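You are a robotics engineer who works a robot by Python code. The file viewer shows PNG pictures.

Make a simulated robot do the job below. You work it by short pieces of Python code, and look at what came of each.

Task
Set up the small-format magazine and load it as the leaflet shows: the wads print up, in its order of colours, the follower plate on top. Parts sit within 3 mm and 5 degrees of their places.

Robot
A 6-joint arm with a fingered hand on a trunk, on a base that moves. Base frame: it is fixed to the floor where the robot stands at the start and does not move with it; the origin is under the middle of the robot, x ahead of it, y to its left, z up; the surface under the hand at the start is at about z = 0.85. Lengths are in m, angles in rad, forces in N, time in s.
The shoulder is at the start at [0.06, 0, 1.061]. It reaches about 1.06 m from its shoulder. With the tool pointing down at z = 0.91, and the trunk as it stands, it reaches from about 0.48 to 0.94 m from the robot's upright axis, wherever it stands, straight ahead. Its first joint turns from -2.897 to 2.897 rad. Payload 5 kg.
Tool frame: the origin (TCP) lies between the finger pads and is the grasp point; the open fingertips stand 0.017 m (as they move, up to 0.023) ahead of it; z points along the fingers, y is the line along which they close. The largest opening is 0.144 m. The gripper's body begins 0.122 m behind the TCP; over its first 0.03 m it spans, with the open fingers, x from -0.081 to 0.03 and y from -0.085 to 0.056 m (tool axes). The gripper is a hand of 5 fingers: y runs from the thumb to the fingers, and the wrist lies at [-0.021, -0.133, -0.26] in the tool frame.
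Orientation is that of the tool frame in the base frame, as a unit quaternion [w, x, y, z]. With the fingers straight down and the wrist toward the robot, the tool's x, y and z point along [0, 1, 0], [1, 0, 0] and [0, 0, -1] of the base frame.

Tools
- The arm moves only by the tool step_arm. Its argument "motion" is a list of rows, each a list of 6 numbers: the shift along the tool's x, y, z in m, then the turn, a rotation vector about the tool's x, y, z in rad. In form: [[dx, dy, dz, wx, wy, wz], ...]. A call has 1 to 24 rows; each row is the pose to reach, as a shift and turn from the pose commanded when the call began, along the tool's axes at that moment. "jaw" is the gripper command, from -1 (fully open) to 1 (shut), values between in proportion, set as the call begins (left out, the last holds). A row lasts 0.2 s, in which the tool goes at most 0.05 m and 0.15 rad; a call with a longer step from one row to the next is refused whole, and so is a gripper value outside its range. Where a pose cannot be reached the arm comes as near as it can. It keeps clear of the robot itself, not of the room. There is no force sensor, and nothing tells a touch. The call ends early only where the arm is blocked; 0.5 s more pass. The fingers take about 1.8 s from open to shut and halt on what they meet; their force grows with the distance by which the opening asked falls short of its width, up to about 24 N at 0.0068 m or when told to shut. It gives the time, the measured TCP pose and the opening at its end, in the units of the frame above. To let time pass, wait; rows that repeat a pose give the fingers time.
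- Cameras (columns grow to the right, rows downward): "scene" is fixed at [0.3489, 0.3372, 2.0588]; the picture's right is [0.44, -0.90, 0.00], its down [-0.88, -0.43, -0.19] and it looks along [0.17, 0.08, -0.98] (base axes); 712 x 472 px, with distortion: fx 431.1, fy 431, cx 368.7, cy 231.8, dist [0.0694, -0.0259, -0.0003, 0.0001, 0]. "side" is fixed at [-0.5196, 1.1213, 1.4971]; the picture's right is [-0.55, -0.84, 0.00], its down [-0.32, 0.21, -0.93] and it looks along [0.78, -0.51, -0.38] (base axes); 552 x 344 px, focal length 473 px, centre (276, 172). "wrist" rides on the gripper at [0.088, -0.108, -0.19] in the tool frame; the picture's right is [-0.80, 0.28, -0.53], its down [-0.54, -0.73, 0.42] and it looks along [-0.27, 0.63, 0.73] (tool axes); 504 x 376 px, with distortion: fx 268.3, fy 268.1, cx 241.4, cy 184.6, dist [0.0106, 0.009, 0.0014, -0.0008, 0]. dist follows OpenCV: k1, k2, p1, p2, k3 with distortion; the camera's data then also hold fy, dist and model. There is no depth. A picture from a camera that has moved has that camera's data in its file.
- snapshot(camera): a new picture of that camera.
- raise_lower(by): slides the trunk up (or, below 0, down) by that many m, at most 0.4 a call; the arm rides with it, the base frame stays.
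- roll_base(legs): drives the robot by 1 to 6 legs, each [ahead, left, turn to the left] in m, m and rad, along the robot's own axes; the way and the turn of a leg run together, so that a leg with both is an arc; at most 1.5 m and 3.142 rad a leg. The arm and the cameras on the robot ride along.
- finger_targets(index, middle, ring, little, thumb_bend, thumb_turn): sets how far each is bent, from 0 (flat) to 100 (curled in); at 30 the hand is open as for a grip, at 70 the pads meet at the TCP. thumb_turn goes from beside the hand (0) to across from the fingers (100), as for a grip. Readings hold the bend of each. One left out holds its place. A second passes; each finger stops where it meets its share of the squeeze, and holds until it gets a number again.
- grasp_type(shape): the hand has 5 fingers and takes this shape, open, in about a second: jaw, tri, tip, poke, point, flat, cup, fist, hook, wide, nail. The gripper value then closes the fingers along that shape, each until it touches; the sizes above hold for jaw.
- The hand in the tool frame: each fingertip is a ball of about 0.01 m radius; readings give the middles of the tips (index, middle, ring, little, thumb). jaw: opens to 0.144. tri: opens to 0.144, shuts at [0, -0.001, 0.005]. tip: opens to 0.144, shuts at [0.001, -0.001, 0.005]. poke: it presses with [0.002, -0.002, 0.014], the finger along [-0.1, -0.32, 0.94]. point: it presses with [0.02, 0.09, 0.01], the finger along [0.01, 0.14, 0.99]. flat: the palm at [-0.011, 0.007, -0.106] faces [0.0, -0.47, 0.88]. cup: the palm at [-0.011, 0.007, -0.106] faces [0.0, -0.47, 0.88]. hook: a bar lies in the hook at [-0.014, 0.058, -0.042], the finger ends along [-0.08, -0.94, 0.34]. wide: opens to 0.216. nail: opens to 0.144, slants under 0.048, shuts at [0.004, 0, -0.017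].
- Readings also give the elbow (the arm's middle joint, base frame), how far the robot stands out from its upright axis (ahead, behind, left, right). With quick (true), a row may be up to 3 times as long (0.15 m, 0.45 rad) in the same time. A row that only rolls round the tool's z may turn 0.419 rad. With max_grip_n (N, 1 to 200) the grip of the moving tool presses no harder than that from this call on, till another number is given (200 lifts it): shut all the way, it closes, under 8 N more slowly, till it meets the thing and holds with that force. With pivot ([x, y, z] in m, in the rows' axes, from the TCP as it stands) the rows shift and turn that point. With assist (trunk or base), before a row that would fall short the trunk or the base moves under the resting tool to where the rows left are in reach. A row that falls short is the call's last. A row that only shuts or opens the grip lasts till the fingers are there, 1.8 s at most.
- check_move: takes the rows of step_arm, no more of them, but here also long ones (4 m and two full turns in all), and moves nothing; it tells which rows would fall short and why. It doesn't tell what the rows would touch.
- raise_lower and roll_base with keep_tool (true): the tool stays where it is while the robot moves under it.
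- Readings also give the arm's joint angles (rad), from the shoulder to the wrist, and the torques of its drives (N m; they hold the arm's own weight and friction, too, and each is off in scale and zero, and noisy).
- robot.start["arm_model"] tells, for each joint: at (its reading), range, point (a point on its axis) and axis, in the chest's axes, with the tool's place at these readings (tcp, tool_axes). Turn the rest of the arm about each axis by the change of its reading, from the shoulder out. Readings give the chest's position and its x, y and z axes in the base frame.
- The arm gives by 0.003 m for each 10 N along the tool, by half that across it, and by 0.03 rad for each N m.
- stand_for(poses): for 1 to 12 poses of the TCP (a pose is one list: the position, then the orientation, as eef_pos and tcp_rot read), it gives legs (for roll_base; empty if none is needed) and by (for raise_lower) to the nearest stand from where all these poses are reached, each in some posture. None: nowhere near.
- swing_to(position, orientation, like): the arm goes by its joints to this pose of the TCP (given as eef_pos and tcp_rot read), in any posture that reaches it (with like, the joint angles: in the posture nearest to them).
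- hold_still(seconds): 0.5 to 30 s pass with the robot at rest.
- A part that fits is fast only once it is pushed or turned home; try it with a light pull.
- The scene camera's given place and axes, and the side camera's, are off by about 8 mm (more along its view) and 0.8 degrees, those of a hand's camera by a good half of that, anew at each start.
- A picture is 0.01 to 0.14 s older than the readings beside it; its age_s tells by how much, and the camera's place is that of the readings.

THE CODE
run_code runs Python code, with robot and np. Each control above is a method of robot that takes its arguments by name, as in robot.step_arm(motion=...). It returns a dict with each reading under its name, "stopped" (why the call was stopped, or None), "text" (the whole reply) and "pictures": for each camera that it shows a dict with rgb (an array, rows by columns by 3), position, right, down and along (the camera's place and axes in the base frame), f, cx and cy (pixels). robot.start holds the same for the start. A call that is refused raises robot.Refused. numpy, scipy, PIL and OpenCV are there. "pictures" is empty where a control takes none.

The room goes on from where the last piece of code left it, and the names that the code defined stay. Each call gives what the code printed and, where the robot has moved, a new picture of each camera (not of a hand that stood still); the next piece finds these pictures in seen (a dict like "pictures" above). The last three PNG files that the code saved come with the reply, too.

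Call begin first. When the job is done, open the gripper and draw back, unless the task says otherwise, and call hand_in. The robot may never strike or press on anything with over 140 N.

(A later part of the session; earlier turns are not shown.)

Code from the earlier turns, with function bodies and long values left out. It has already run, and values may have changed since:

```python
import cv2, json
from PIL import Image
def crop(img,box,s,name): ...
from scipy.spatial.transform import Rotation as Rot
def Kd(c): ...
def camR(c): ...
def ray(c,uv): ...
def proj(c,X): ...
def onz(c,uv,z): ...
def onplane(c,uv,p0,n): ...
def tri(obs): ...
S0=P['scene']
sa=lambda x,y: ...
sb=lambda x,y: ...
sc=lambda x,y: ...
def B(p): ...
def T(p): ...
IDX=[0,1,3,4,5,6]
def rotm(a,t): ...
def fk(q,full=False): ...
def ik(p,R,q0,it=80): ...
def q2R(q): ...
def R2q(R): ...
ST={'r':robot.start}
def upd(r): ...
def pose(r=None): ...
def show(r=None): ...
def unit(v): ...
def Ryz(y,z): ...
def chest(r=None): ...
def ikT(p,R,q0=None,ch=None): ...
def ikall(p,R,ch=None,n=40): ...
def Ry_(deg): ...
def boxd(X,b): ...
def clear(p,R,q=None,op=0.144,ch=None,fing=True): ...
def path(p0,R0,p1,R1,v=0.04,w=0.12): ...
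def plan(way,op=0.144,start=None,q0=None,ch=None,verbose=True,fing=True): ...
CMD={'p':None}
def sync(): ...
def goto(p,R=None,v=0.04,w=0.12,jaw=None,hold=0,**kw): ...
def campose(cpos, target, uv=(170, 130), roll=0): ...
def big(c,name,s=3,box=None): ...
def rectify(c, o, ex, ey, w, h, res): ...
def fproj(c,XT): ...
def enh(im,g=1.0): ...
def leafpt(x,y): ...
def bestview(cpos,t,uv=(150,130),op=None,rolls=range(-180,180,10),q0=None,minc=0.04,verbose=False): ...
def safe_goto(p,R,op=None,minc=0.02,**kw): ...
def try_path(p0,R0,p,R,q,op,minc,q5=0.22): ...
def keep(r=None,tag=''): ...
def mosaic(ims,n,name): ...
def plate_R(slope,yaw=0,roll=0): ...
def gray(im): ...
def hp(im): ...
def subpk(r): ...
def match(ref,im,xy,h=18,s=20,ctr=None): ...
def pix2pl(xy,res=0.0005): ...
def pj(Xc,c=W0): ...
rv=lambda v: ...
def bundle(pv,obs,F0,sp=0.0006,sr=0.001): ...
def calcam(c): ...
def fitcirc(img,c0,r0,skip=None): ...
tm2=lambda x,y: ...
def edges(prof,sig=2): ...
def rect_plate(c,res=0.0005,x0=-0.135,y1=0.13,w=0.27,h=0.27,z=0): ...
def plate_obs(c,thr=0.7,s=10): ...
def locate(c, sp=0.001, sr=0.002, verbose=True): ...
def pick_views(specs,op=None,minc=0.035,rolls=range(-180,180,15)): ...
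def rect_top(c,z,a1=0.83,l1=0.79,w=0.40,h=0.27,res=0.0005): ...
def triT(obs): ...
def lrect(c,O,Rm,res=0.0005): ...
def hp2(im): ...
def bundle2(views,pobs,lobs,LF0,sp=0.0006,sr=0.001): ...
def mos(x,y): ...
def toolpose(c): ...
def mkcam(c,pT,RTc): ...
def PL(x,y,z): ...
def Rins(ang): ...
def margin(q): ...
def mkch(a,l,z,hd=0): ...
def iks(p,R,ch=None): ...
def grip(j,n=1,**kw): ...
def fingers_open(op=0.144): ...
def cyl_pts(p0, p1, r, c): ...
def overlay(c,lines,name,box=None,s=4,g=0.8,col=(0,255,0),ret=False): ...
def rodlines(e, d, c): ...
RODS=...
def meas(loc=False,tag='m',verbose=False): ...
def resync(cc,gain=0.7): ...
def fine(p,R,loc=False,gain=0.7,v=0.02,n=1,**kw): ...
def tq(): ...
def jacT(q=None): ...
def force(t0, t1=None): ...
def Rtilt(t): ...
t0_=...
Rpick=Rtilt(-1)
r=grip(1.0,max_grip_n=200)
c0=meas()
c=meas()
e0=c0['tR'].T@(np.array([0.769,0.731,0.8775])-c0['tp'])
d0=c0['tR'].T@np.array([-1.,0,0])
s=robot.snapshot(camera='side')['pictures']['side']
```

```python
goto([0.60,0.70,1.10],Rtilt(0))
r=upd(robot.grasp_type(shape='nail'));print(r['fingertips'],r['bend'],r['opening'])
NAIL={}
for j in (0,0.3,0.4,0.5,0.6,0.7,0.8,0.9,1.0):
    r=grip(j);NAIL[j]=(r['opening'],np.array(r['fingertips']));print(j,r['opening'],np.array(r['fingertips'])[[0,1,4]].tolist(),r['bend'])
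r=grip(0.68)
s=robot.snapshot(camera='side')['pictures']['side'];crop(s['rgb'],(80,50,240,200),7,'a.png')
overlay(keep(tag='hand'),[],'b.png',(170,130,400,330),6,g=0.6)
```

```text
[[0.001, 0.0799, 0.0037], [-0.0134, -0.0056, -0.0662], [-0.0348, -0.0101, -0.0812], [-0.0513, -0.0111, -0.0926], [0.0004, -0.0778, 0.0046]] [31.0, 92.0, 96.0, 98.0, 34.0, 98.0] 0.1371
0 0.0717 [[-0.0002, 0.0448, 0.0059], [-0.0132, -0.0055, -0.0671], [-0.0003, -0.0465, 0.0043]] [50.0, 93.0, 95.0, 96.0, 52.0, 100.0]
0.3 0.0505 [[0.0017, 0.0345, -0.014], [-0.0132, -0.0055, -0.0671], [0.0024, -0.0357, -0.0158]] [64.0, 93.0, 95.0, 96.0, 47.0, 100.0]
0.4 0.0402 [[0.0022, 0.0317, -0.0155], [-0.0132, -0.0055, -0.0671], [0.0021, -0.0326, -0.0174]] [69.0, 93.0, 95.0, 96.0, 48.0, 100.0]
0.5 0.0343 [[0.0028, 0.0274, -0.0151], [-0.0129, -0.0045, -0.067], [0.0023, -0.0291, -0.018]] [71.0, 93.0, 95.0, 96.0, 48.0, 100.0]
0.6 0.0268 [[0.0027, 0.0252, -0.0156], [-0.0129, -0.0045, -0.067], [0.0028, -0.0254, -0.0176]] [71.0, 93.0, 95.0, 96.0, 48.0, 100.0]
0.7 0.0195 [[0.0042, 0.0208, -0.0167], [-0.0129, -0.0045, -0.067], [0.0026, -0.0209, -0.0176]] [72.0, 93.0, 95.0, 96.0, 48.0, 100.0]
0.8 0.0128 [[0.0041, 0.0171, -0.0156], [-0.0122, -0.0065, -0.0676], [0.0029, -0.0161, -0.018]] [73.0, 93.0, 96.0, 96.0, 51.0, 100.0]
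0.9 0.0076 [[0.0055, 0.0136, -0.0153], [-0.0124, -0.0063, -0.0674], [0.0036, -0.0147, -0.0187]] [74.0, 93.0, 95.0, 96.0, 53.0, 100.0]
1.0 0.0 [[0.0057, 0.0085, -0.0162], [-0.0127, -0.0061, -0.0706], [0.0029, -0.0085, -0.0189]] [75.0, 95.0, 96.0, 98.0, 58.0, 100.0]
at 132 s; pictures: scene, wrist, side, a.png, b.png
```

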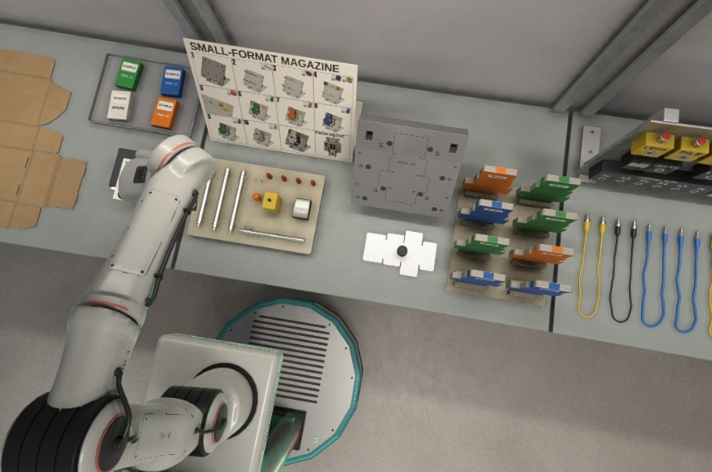

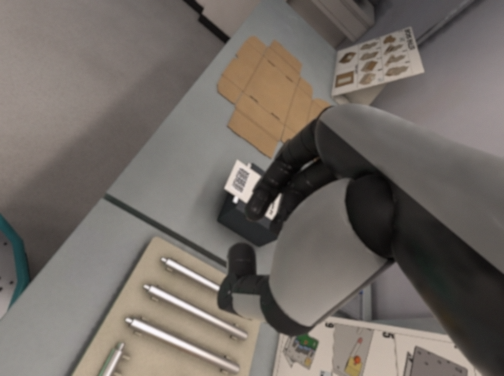

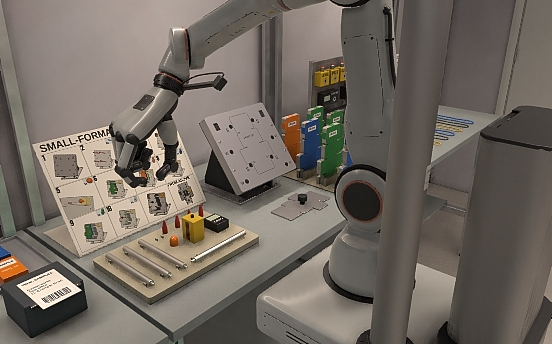

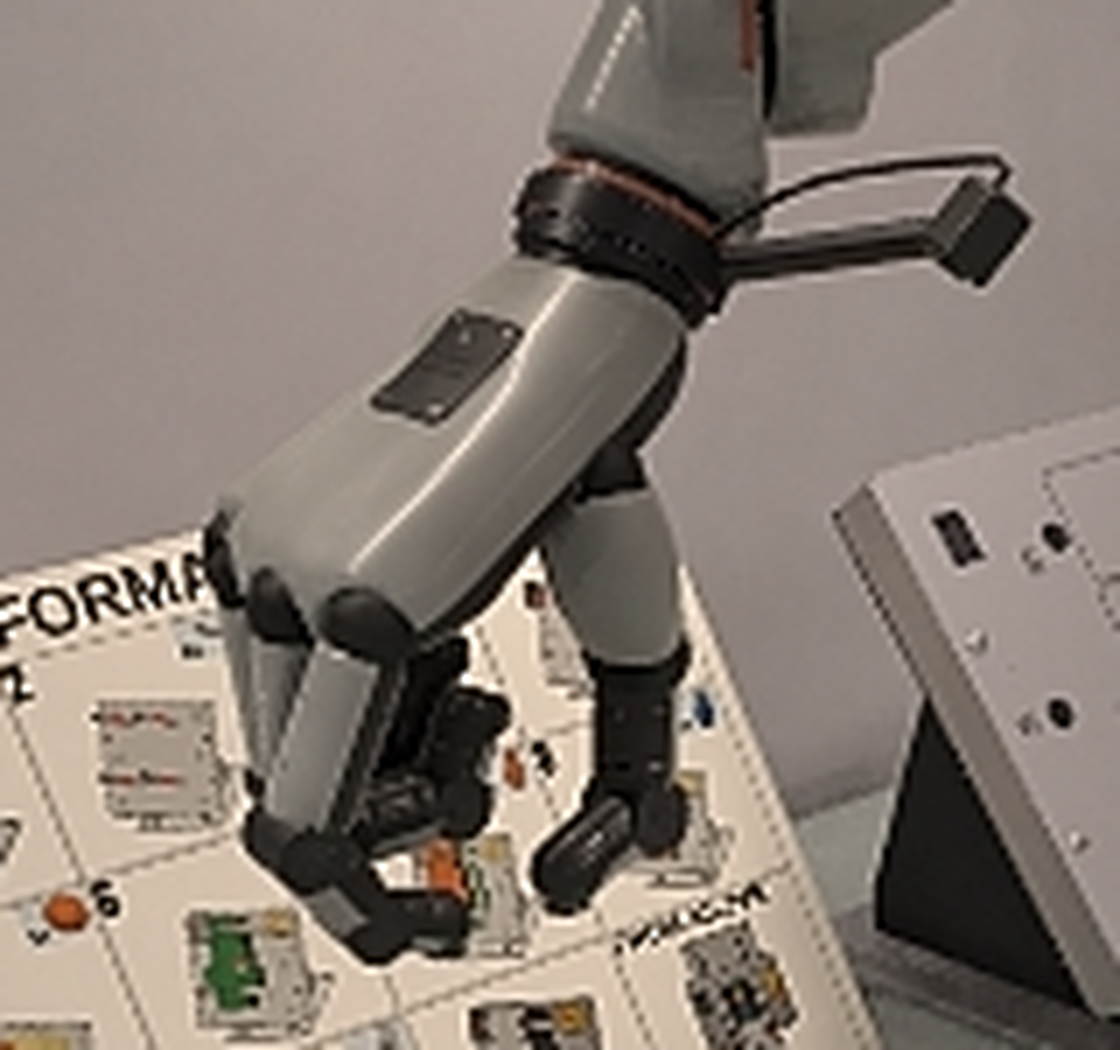

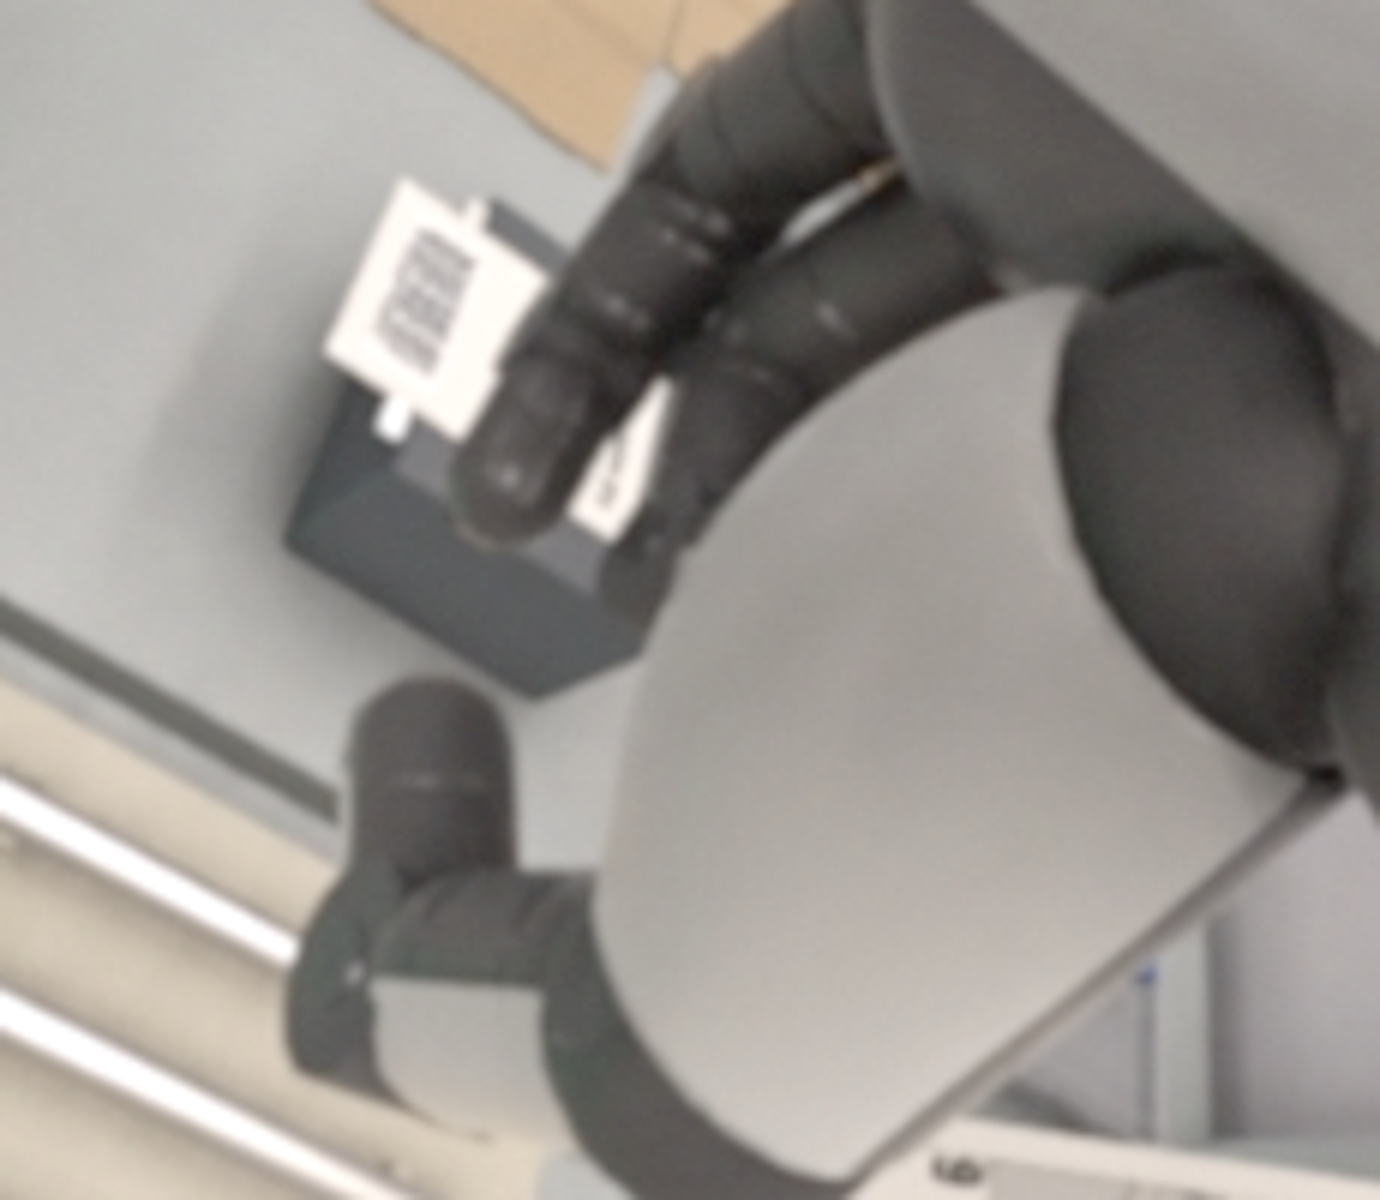

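```python
upd(robot.grasp_type(shape='tri'));grip(0.66)
safe_goto([0.680,0.731,0.93],Rpick,op=0.025,minc=0.01)
cc=fine(np.array([0.680,0.731,0.90]),Rpick)
goto([0.680,0.731,0.8865],v=0.008,hold=1)
r=grip(1.0,max_grip_n=8);print(r['opening'],np.array(r['fingertips'])[[0,1,4]],r['bend'])
c0=meas();print(c0['tp'])
e0=c0['tR'].T@(np.array([0.769,0.731,0.8775])-c0['tp']);d0=c0['tR'].T@np.array([-1.,0,0]);print(e0,d0)
ims=[overlay(c0,rodlines(c0['tp']+c0['tR']@e0,c0['tR']@d0,c0),'a.png',(120,160,350,320),3.5,ret=True)]
for z in (0.889,0.892,0.896):
    goto([0.680,0.731,z],hold=1);c=meas();print(c['tp'],ST['r']['opening'],c['tips'][[0,1,4]].tolist())
    ims.append(overlay(c,rodlines(c['tp']+c['tR']@e0,c['tR']@d0,c),'a.png',(120,160,350,320),3.5,ret=True))
mosaic(ims,2,'a.png')
```

```text
fine err [ 1.44  0.42 -0.14] [ 0.21 -0.14  0.12]
0.0034 [[ 0.0125  0.0128  0.0058]
 [-0.0122  0.0135  0.0063]
 [-0.0002 -0.0151  0.0049]] [68.0, 68.0, 96.0, 97.0, 69.0, 100.0]
[0.6823 0.7319 0.8887]
[-0.0867 -0.001   0.0114] [ 1.      0.0024 -0.0021]
[0.6818 0.7315 0.8899] 0.0038 [[0.0134, 0.0123, 0.0057], [-0.0131, 0.013, 0.0045], [0.0007, -0.0131, 0.0046]]
[0.6822 0.7312 0.8937] 0.004 [[0.012, 0.0088, 0.0043], [-0.0121, 0.0102, 0.004], [0.0004, -0.0097, 0.0032]]
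[0.6822 0.7313 0.8967] 0.0002 [[0.013, 0.0066, 0.0055], [-0.0125, 0.0106, 0.0042], [-0.0002, -0.0082, 0.004]]
at 142 s; pictures: scene, wrist, side, a.png
```

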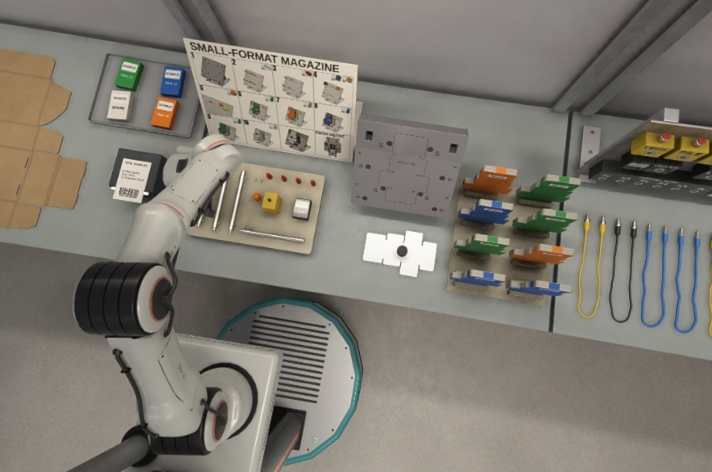

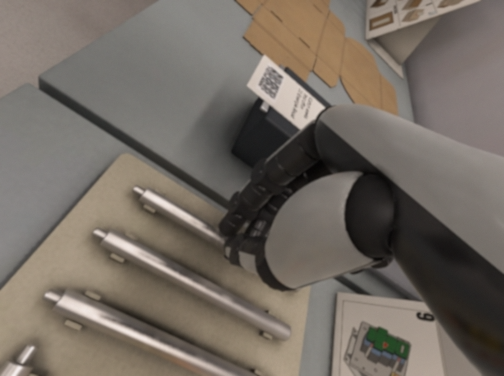

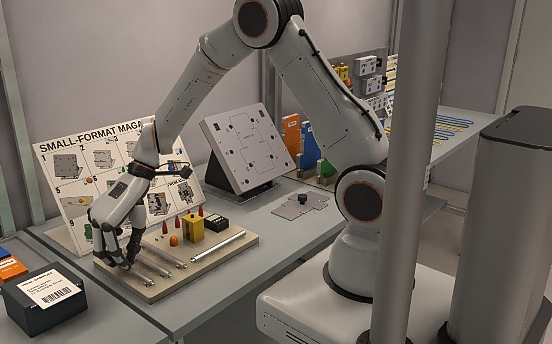

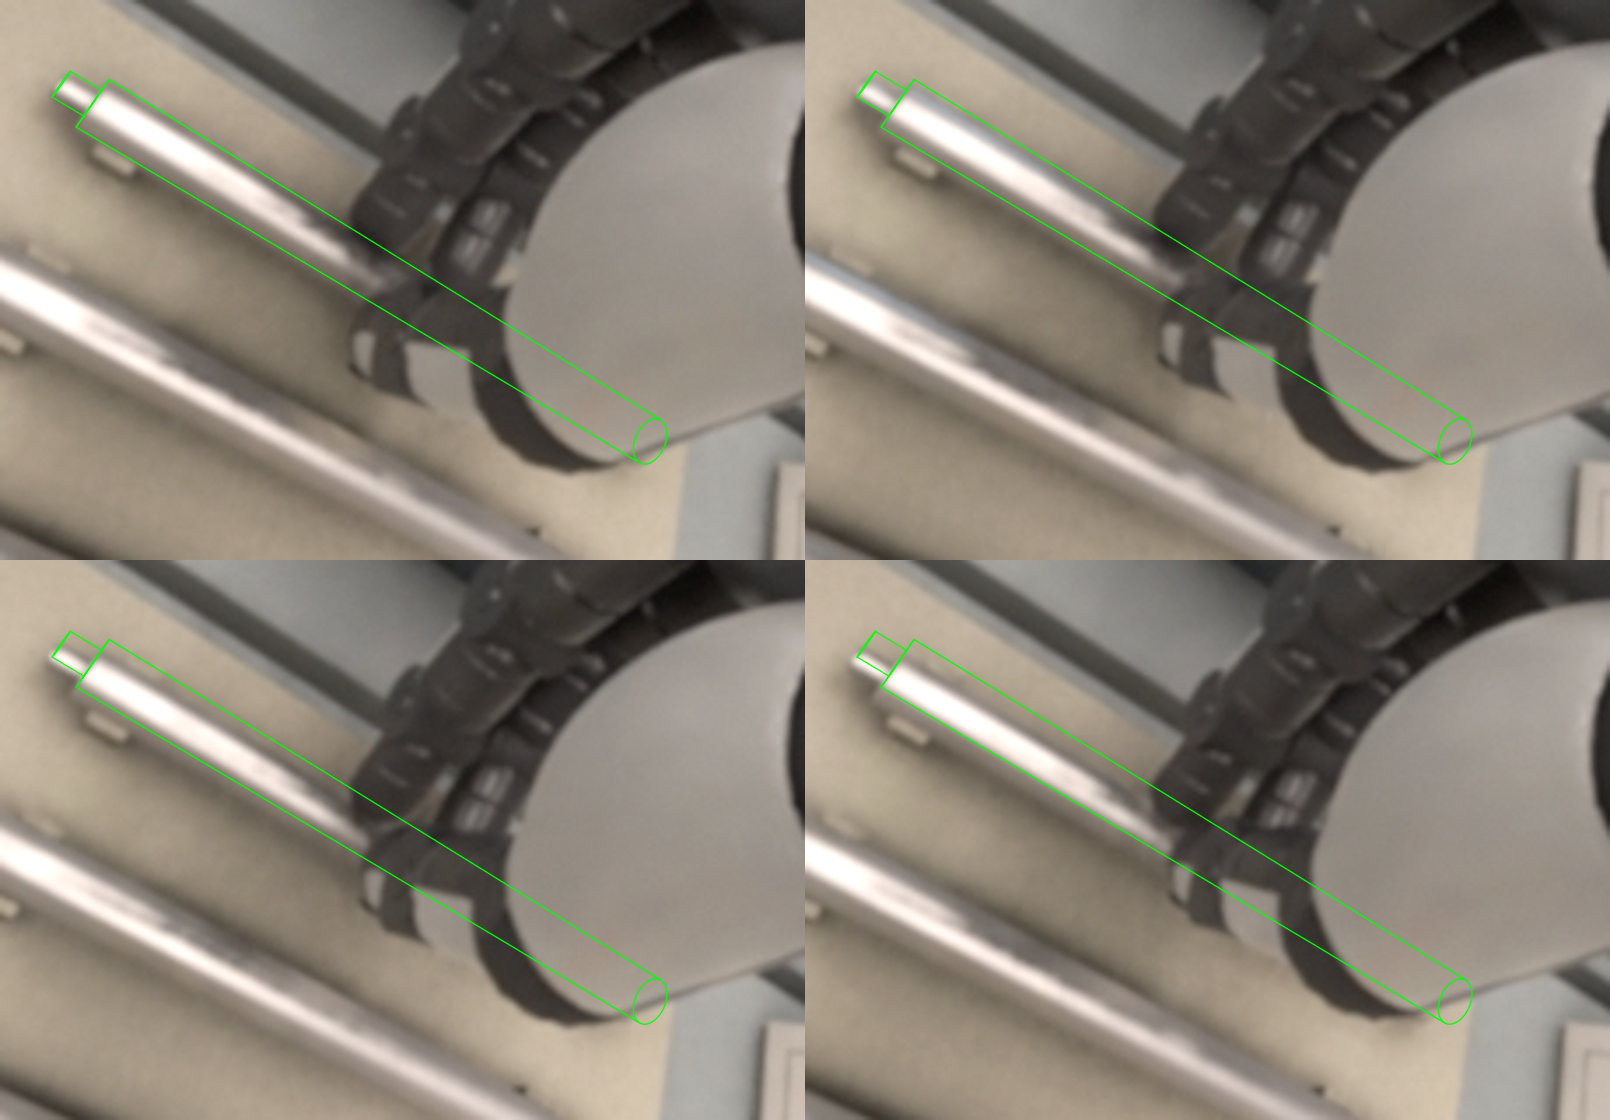

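```python
grip(0.66);goto([0.645,0.731,0.95],Rtilt(0))
upd(robot.grasp_type(shape='nail'));r=grip(0.66,max_grip_n=200);print(r['opening'],r['fingertips'])
Rk=Rtilt(0)
cc=fine(np.array([0.648,0.7315,0.885]),Rk)
t0_=None
for z in (0.875,0.871,0.869,0.867,0.866,0.865,0.864,0.863):
    goto([0.648,0.7315,z],hold=1,v=0.008);c=meas()
    if t0_ is None:t0_=tq()
    F=force(t0_)
    print(z,c['tp'],np.round(np.degrees(Rot.from_matrix(c['tR']@Rk.T).as_rotvec()),2),np.round(F,1),c['tips'][[0,4],2])
    if c['tp'][2]-z>0.002 and F[2]>3:break
overlay(c,sum([rodlines(e,d,c) for e,d in RODS[:2]],[]),'a.png',(130,150,400,376),5)
s=robot.snapshot(camera='side')['pictures']['side'];crop(s['rgb'],(80,170,240,310),7,'b.png')
```

```text
0.0247 [[0.0046, 0.0225, -0.016], [-0.0126, -0.0052, -0.0668], [-0.0357, -0.0093, -0.0774], [-0.0523, -0.0121, -0.0867], [0.0032, -0.0234, -0.0186]]
fine err [ 0.45 -0.45  1.  ] [ 0.1  -0.14 -0.02]
0.875 [0.6485 0.7319 0.8754] [ 0.07  0.02 -0.01] [-0. -0. -0.] [-0.016  -0.0187]
0.871 [0.6488 0.7317 0.8714] [0.15 0.   0.03] [ 0.5 -0.4 -0.4] [-0.016  -0.0187]
0.869 [0.6489 0.7317 0.8713] [-0.3  -0.08 -0.13] [0.4 0.6 3.9] [-0.016  -0.0184]
at 152 s; pictures: scene, wrist, side, a.png, b.png
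```

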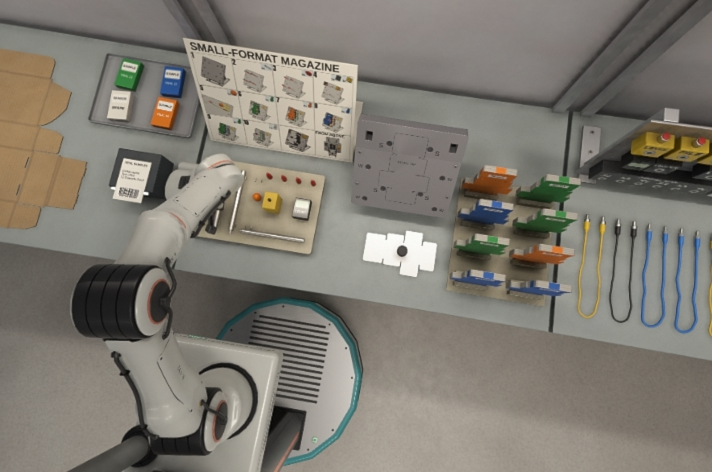

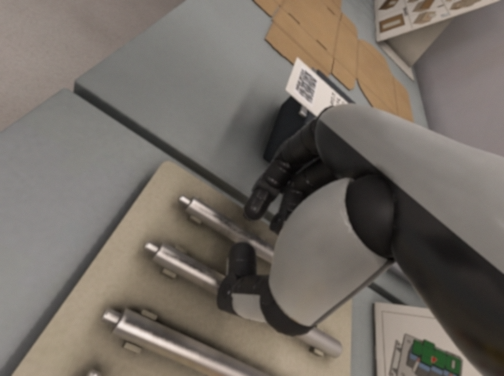

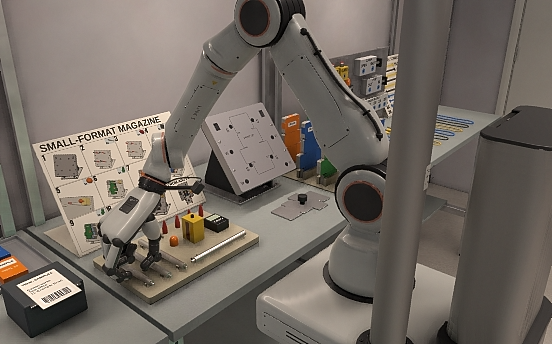

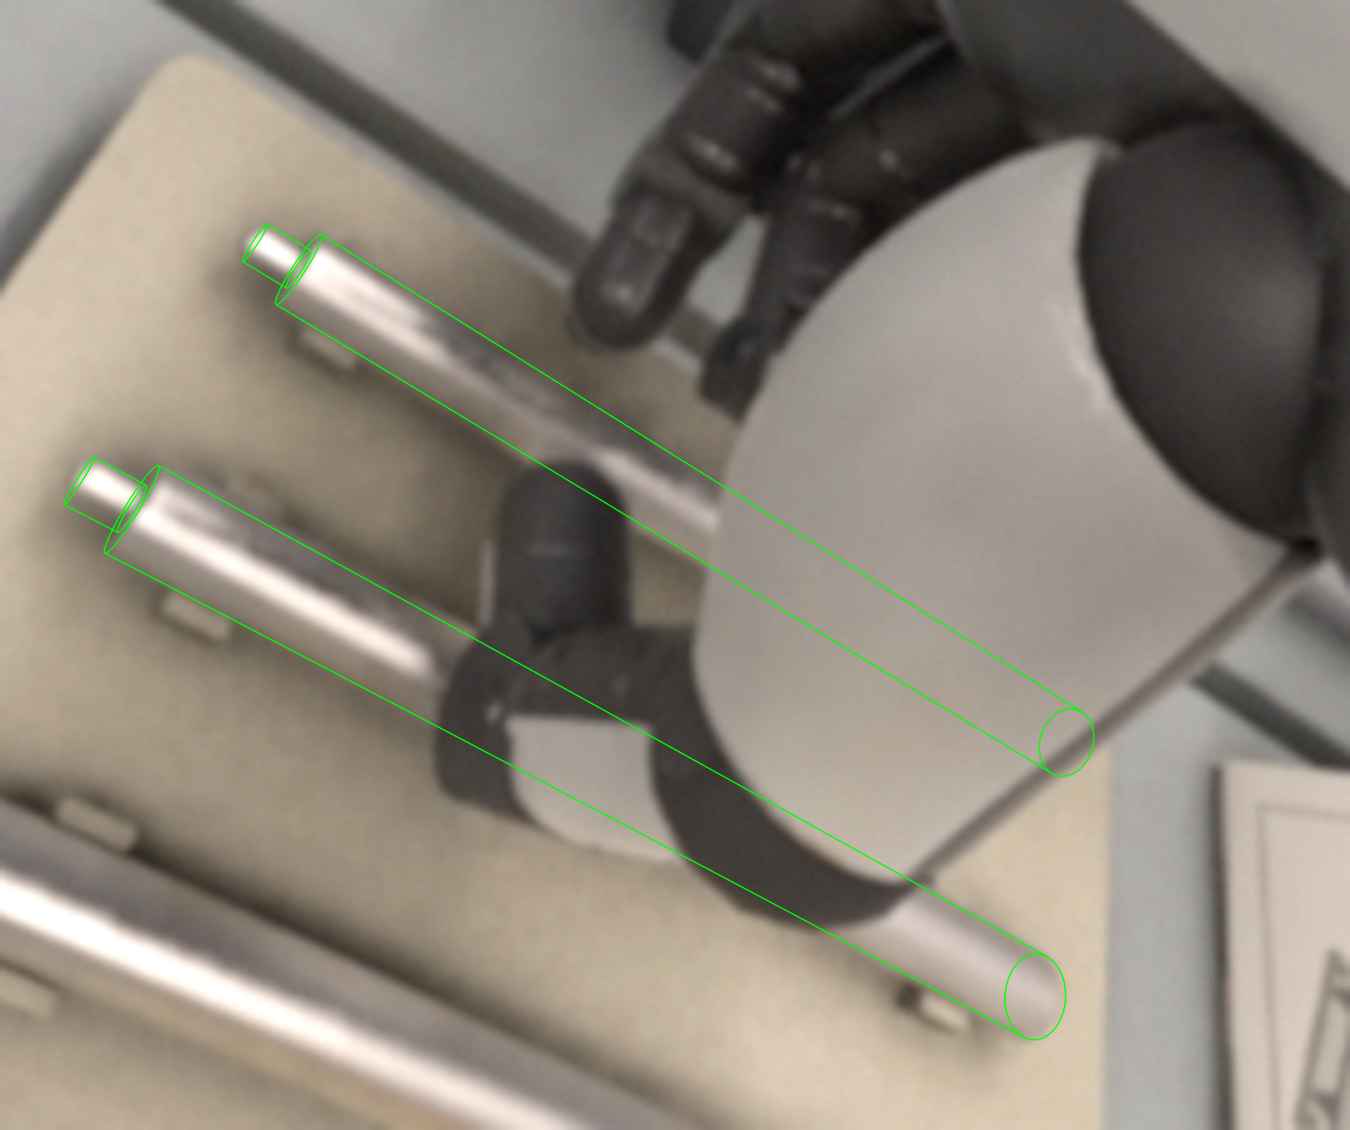

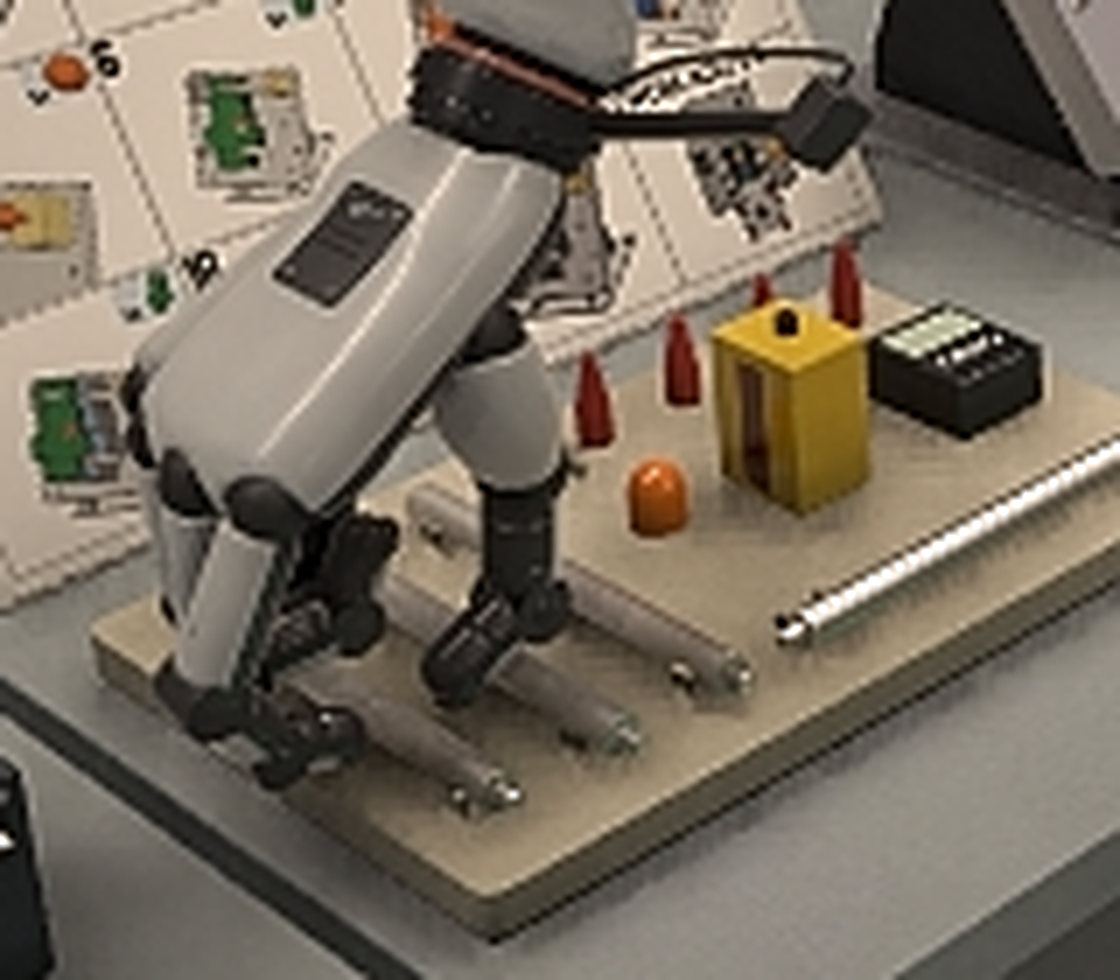

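```python
goto([0.648,0.7315,0.95],v=0.02);goto([0.60,0.60,1.2])
Rv=Ryz([1,0,0],[0,1,0]);print(Rv)
for pv_ in ([0.50,0.30,1.62],):
    for Rv in (Ryz([1,0,0],[0,1,0]),Ryz([0,-1,0],[1,0,0]),Ryz([0,1,0],[1,0,0]),Ryz([1,0,0],[0,-1,0])):
        ok,q=plan([(np.array(pv_),Rv)],op=0.025);print(Rv[:,0],ok)
```

```text
[[0. 1. 0.]
 [0. 0. 1.]
 [1. 0. 0.]]
ik 0.8539 dq 2.60 [ 0.66  0.53  0.    0.33 -2.86  2.86 -3.  ] {}
[0. 0. 1.] False
ik 0.0000 dq 0.23 [ 1.   -0.88  0.    2.08  0.65  0.59  0.68] {}
[-0.  0.  1.] True
ik 0.3134 dq 0.07 [ 1.4  -0.17  0.    1.46  0.51  2.76 -3.  ] {}
[ 0.  0. -1.] False
ik 0.0000 dq 0.08 [-0.14 -0.64  0.    1.87 -1.74  1.28 -0.75] {}
[ 0.  0. -1.] True
at 155 s; pictures: scene, wrist, side
```

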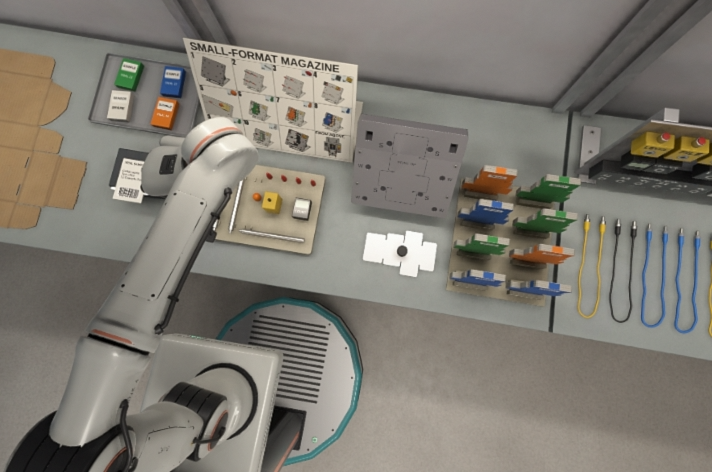

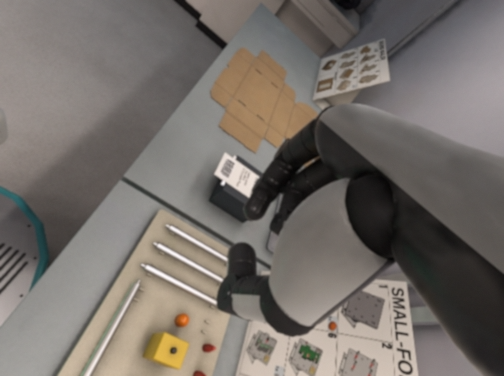

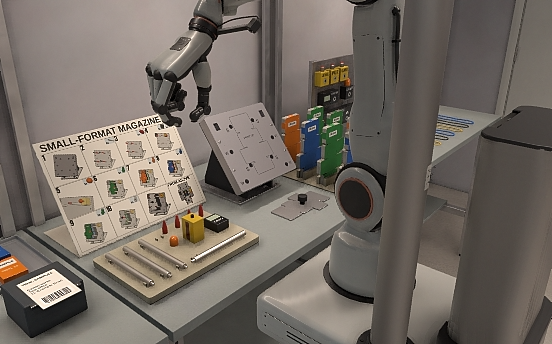

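```python
Rv=Ryz([0,-1,0],[1,0,0])
way=[(np.array([0.62,0.45,1.35]),Ryz([1,0,0],[0.3,0,-1])),(np.array([0.62,0.12,1.62]),Rv)]
ok,q=plan(way,op=0.025)
if ok:
    for p,R in way: safe_goto(p,R,op=0.025)
    show()
    def grid_yz(x=0.0,name=None,res=0.0003):
        s=robot.snapshot(camera='scene')['pictures']['scene'];p,R=pose()
        im=enh(rectify(s,p+R@[x,-0.11,-0.15],R[:,1],R[:,2],0.22,0.2,res),0.6).copy()
        for k in range(-10,11,2):
            u=int((k*0.01+0.11)/res);cv2.line(im,(u,0),(u,im.shape[0]),(0,255,0) if k else (255,0,0),1)
        for k in range(-14,5,2):
            u=int((k*0.01+0.15)/res);cv2.line(im,(0,u),(im.shape[1],u),(0,255,0) if k else (255,0,0),1)
        for t in np.array(ST['r']['fingertips'])[[0,4]]:
            cv2.circle(im,(int((t[1]+0.11)/res),int((t[2]+0.15)/res)),int(0.01/res),(255,255,0),1)
        return im
    ims=[grid_yz()]
    grip(1.0,max_grip_n=5);ims.append(grid_yz())
    upd(robot.grasp_type(shape='tri'));grip(0.8,max_grip_n=200);ims.append(grid_yz())
    upd(robot.grasp_type(shape='tip'));r=grip(0.8);ims.append(grid_yz());print(r['fingertips'])
    mosaic(ims,2,'a.png')
```

```text
ik 0.0000 dq 0.10 [ 0.41 -0.52  0.    2.    0.21  0.96 -0.83] {}
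ik 0.0000 dq 0.12 [ 0.98 -0.29  0.    1.74  1.13  0.42  0.25] {}
SHORT clock: 160.2
eef_pos: [0.4658, 0.5943, 1.3643]
tcp_rot: [0.076, 0.61, 0.773, 0.157]
opening: 0.0244
shape: nail
bend: [72.0, 93.0, 95.0, 96.0, 48.0, 100.0]
fingertips: [[0.0046, 0.0225, -0.016], [-0.0126, -0.0052, -0.0668], [-0.0357, -0.0093, -0.0774], [-0.0523, -0.0121, -0.0867], [0.0032, -0.0243, -0.0184]]
joint angles: [0.499, -0.518, 0.0, 1.997, 0.328, 0.963, -0.885]
joint torques: [1.19, -9.18, 1.01, -26.13, 1.83, -1.44, 0.09]
elbow: [-0.1283, 0.5919, 1.4821]
out of reach, approached as far as the arm can: row 2 (row 2: the arm would meet the robot's body; short by 0.027 m and 0.122 rad)
joints allow a turn about the tool's z of: [2.618, 0.0]
trunk travel left (down, up): [-0.568, 0.022]
robot x, y, heading: [-0.0459, 0.547, 0.29]
stands out: [0.568, 0.319, 0.319, 0.319]
chest position: [-0.0461, 0.546, 1.158]
chest axes: [[0.9584, 0.2855, 0.0], [-0.2855, 0.9584, -0.0003], [-0.0001, 0.0003, 1.0]]
Traceback (most recent call last):
  File "code41", line 6, in <module>
    for p,R in way: safe_goto(p,R,op=0.025)
                    ~~~~~~~~~^^^^^^^^^^^^^^
  File "code13", line 9, in safe_goto
    return goto(p,R,**kw)
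  File "code5", line 81, in goto
    print('SHORT',r['text']); sync(); raise RuntimeError('short')
                                      ^^^^^^^^^^^^^^^^^^^^^^^^^^^
RuntimeError: short
at 160 s; pictures: scene, wrist, side
```

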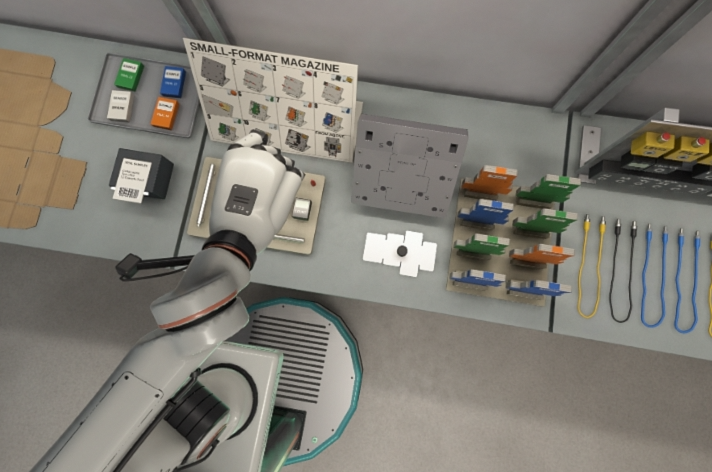

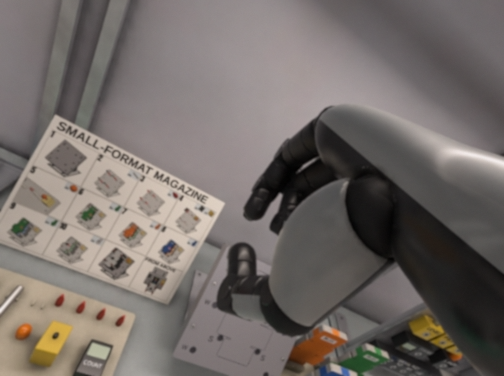

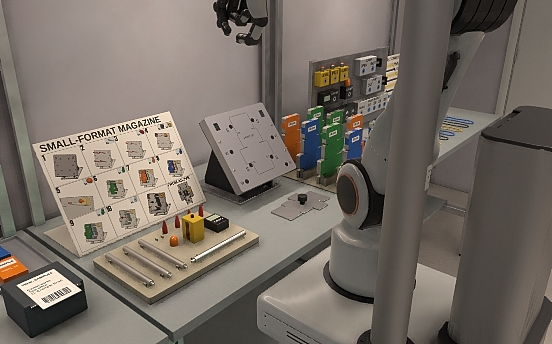

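```python
def chk(way):
    p0,R0=CMD['p'],CMD['R']
    rows=[[float(x) for x in np.r_[R0.T@(np.array(a)-p0),Rot.from_matrix(R0.T@b).as_rotvec()]] for a,b in way]
    r=robot.check_move(motion=rows);return r['text']
way=[(np.array([0.72,0.35,1.42]),CMD['R']),(np.array([0.68,0.10,1.62]),Rv)]
ok,q=plan(way,op=0.025);print(chk(way))
```

```text
ik 0.0000 dq 0.07 [ 0.56 -0.13  0.    1.54  0.31  1.07 -0.93] {}
ik 0.0000 dq 0.14 [ 0.88 -0.15  0.    1.61  1.07  0.31  0.36] {}
would fall short: row 1, 2 (row 1: the arm would meet the robot's body; short by 0.137 m and 0.0 rad; another posture of the arm reaches the last pose; with assist the robot looks for a place from which the rows are in reach)
fingertips at the last pose, as now bent (base frame): [[0.611, 0.267, 1.625], [0.554, 0.279, 1.608], [0.542, 0.28, 1.585], [0.533, 0.28, 1.569], [0.595, 0.311, 1.624]]
at 160 s; pictures: scene, wrist, side
```

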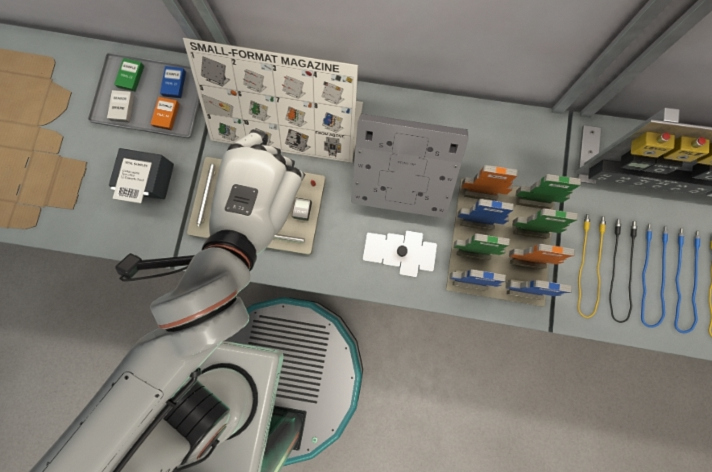

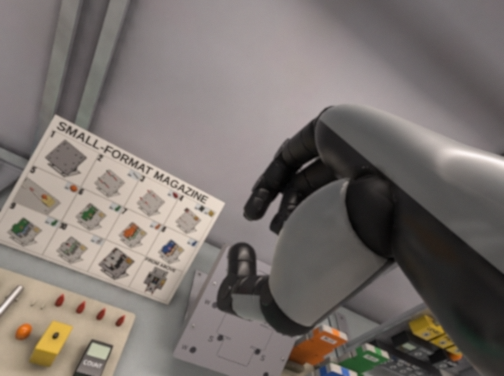

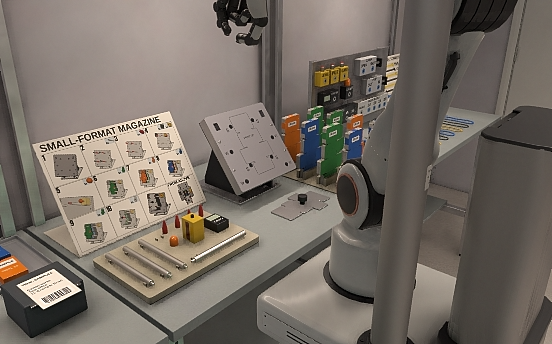

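```python
for way in ([(np.array([0.78,0.52,1.40]),CMD['R']),(np.array([0.78,0.3,1.5]),CMD['R']),(np.array([0.72,0.05,1.62]),Rv)],
            [(np.array([0.78,0.52,1.40]),CMD['R']),(np.array([0.68,0.35,1.55]),Ryz([1,0,0],[0,-1,0])),(np.array([0.60,0.15,1.64]),Ryz([1,0,0],[0,-1,0]))]):
    ok,q=plan(way,op=0.025);print(chk(way)[:300])
```

```text
ik 0.0000 dq 0.07 [ 0.1  -0.14  0.    1.6  -0.08  0.81 -0.28] {}
ik 0.0000 dq 0.08 [ 0.58  0.2   0.    0.95  0.15  1.35 -0.88] {}
ik 0.0000 dq 0.12 [0.88 0.03 0.   1.42 1.04 0.31 0.38] {}
every row is in reach
fingertips at the last pose, as now bent (base frame): [[0.663, 0.23, 1.625], [0.607, 0.242, 1.608], [0.595, 0.244, 1.585], [0.586, 0.243, 1.569], [0.648, 0.275, 1.624]]
ik 0.0000 dq 0.07 [ 0.1  -0.14  0.    1.6  -0.08  0.81 -0.28] {}
ik 0.0000 dq 0.09 [-0.21 -0.19  0.    1.72 -1.92  1.33 -0.42] {}
ik 0.0000 dq 0.08 [ 0.4  -0.29  0.    1.58 -1.29  0.68 -0.71] {}
every row is in reach
fingertips at the last pose, as now bent (base frame): [[0.546, 0.34, 1.637], [0.504, 0.381, 1.653], [0.496, 0.39, 1.676], [0.491, 0.398, 1.692], [0.5, 0.328, 1.637]]
at 160 s; pictures: scene, wrist, side
```

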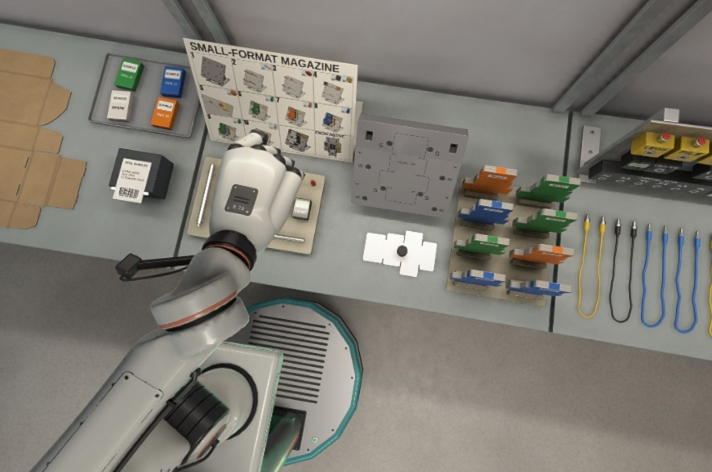

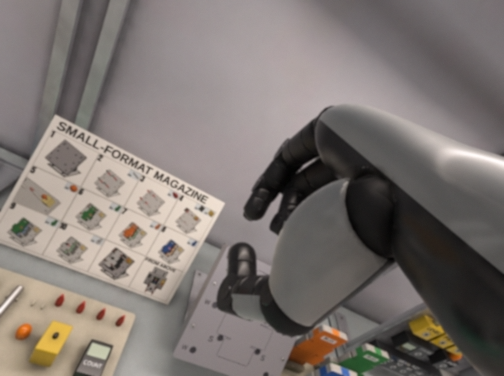

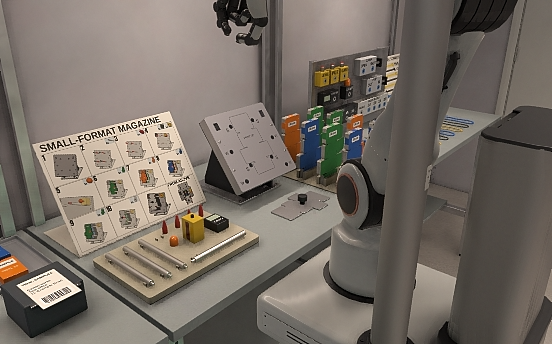

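```python
pvw=np.array([0.62,-0.02,1.62]);xd=unit(T(S0['position'])-pvw);zd=unit(np.array([0.9,-0.3,0])-xd*(xd@[0.9,-0.3,0]));Rv=Ryz(np.cross(zd,xd),zd)
R_hi=CMD['R'].copy()
way=[(np.array([0.78,0.52,1.40]),R_hi),(np.array([0.78,0.3,1.5]),R_hi),(np.array([0.72,0.05,1.62]),Ryz([0,-1,0],[1,0,0]))]
for p,R in way: safe_goto(p,R,op=0.025)
show()
def grid_yz(x=0.0,res=0.0003):
    s=robot.snapshot(camera='scene')['pictures']['scene'];p,R=pose()
    im=enh(rectify(s,p+R@[x,-0.11,-0.15],R[:,1],R[:,2],0.22,0.2,res),0.6).copy()
    for k in range(-10,11,2):
        u=int((k*0.01+0.11)/res);cv2.line(im,(u,0),(u,im.shape[0]),(0,255,0) if k else (255,0,0),1)
    for k in range(-14,5,2):
        u=int((k*0.01+0.15)/res);cv2.line(im,(0,u),(im.shape[1],u),(0,255,0) if k else (255,0,0),1)
    for t in np.array(ST['r']['fingertips'])[[0,4]]:
        cv2.circle(im,(int((t[1]+0.11)/res),int((t[2]+0.15)/res)),int(0.01/res),(255,255,0),1)
    return im
xd=unit(T(S0['position'])-CMD['p']);zd=unit(np.array([1,0,0])-xd*xd[0]);Rv=Ryz(np.cross(zd,xd),zd)
plan([(CMD['p'],Rv)],op=0.025);print(chk([(CMD['p'],Rv)])[:200])
Image.fromarray(grid_yz()).save('a.png')
```

```text
t 169.3 p [0.7192 0.0492 1.6199] x [-0.007   0.0011  1.    ] y [-0.0015 -1.      0.001 ] z [ 1.     -0.0015  0.007 ] open 0.0244 q [0.88, 0.023, 0.0, 1.433, 1.075, 0.302, 0.361]
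ik 0.0000 dq 0.40 [ 0.89  0.25  0.    1.57  2.5   1.12 -1.45] {}
every row is in reach
fingertips at the last pose, as now bent (base frame): [[0.664, 0.23, 1.625], [0.628, 0.231, 1.576], [0.631, 0.227, 1.551], [0.634, 0.223, 1.533], [0.65, 0.271, 1.606]]
at 169 s; pictures: scene, wrist, side, a.png
```

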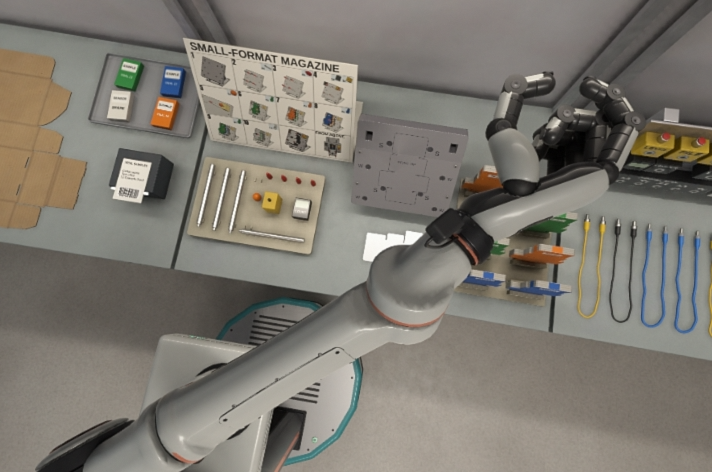

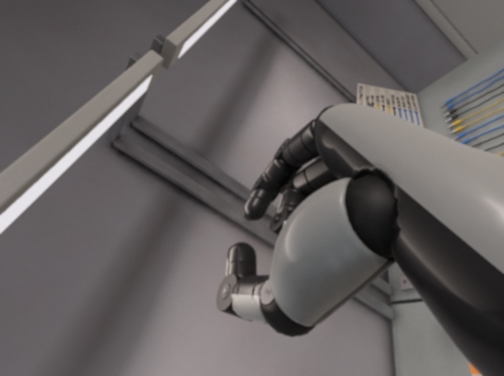

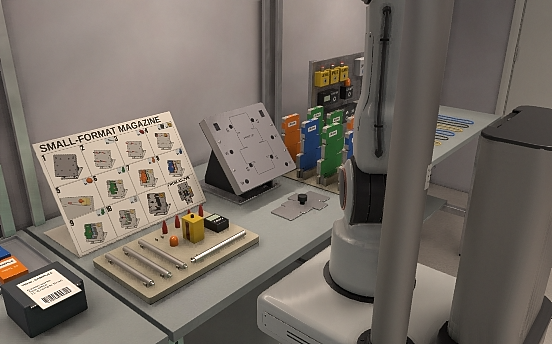

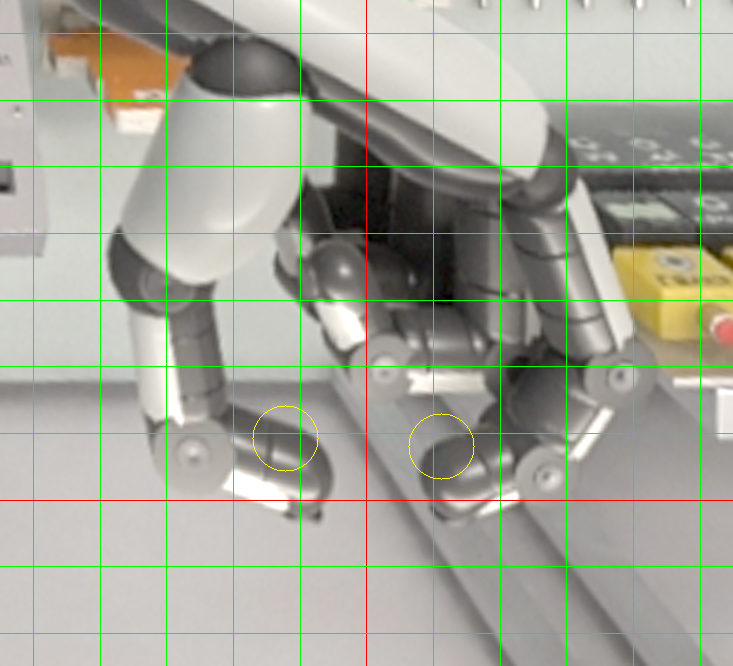

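```python
ims=[]
upd(robot.grasp_type(shape='tri'));grip(0.8,max_grip_n=200);ims.append(grid_yz())
grip(-0.2);ims.append(grid_yz())
upd(robot.grasp_type(shape='tip'));r=grip(0.8);ims.append(grid_yz());print(r['fingertips'])
upd(robot.grasp_type(shape='poke'));ims.append(grid_yz());print(ST['r']['fingertips'])
mosaic(ims,2,'a.png')
upd(robot.grasp_type(shape='tri'));grip(0.66)
for p,R in [(np.array([0.78,0.3,1.5]),R_hi),(np.array([0.78,0.52,1.40]),R_hi),(np.array([0.66,0.66,1.15]),Rpick)]: safe_goto(p,R,op=0.025)
show()
```

```text
[[0.0017, 0.0161, 0.0056], [-0.0135, -0.005, -0.0667], [-0.0364, -0.0097, -0.0783], [-0.051, -0.0125, -0.0884], [-0.0008, -0.0191, 0.0043]]
[[0.0029, 0.0026, 0.0051], [-0.0125, -0.005, -0.0628], [-0.0363, -0.0094, -0.0739], [-0.0527, -0.0122, -0.0815], [0.0117, -0.0009, -0.0552]]
t 191.8 p [0.6617 0.659  1.1515] x [-1.      0.0015 -0.005 ] y [ 0.0016  0.9998 -0.021 ] z [ 0.0049 -0.021  -0.9998] open 0.0233 q [0.0, 0.183, 0.0, 1.689, 0.178, 1.583, -2.227]
at 192 s; pictures: scene, wrist, side, a.png
```

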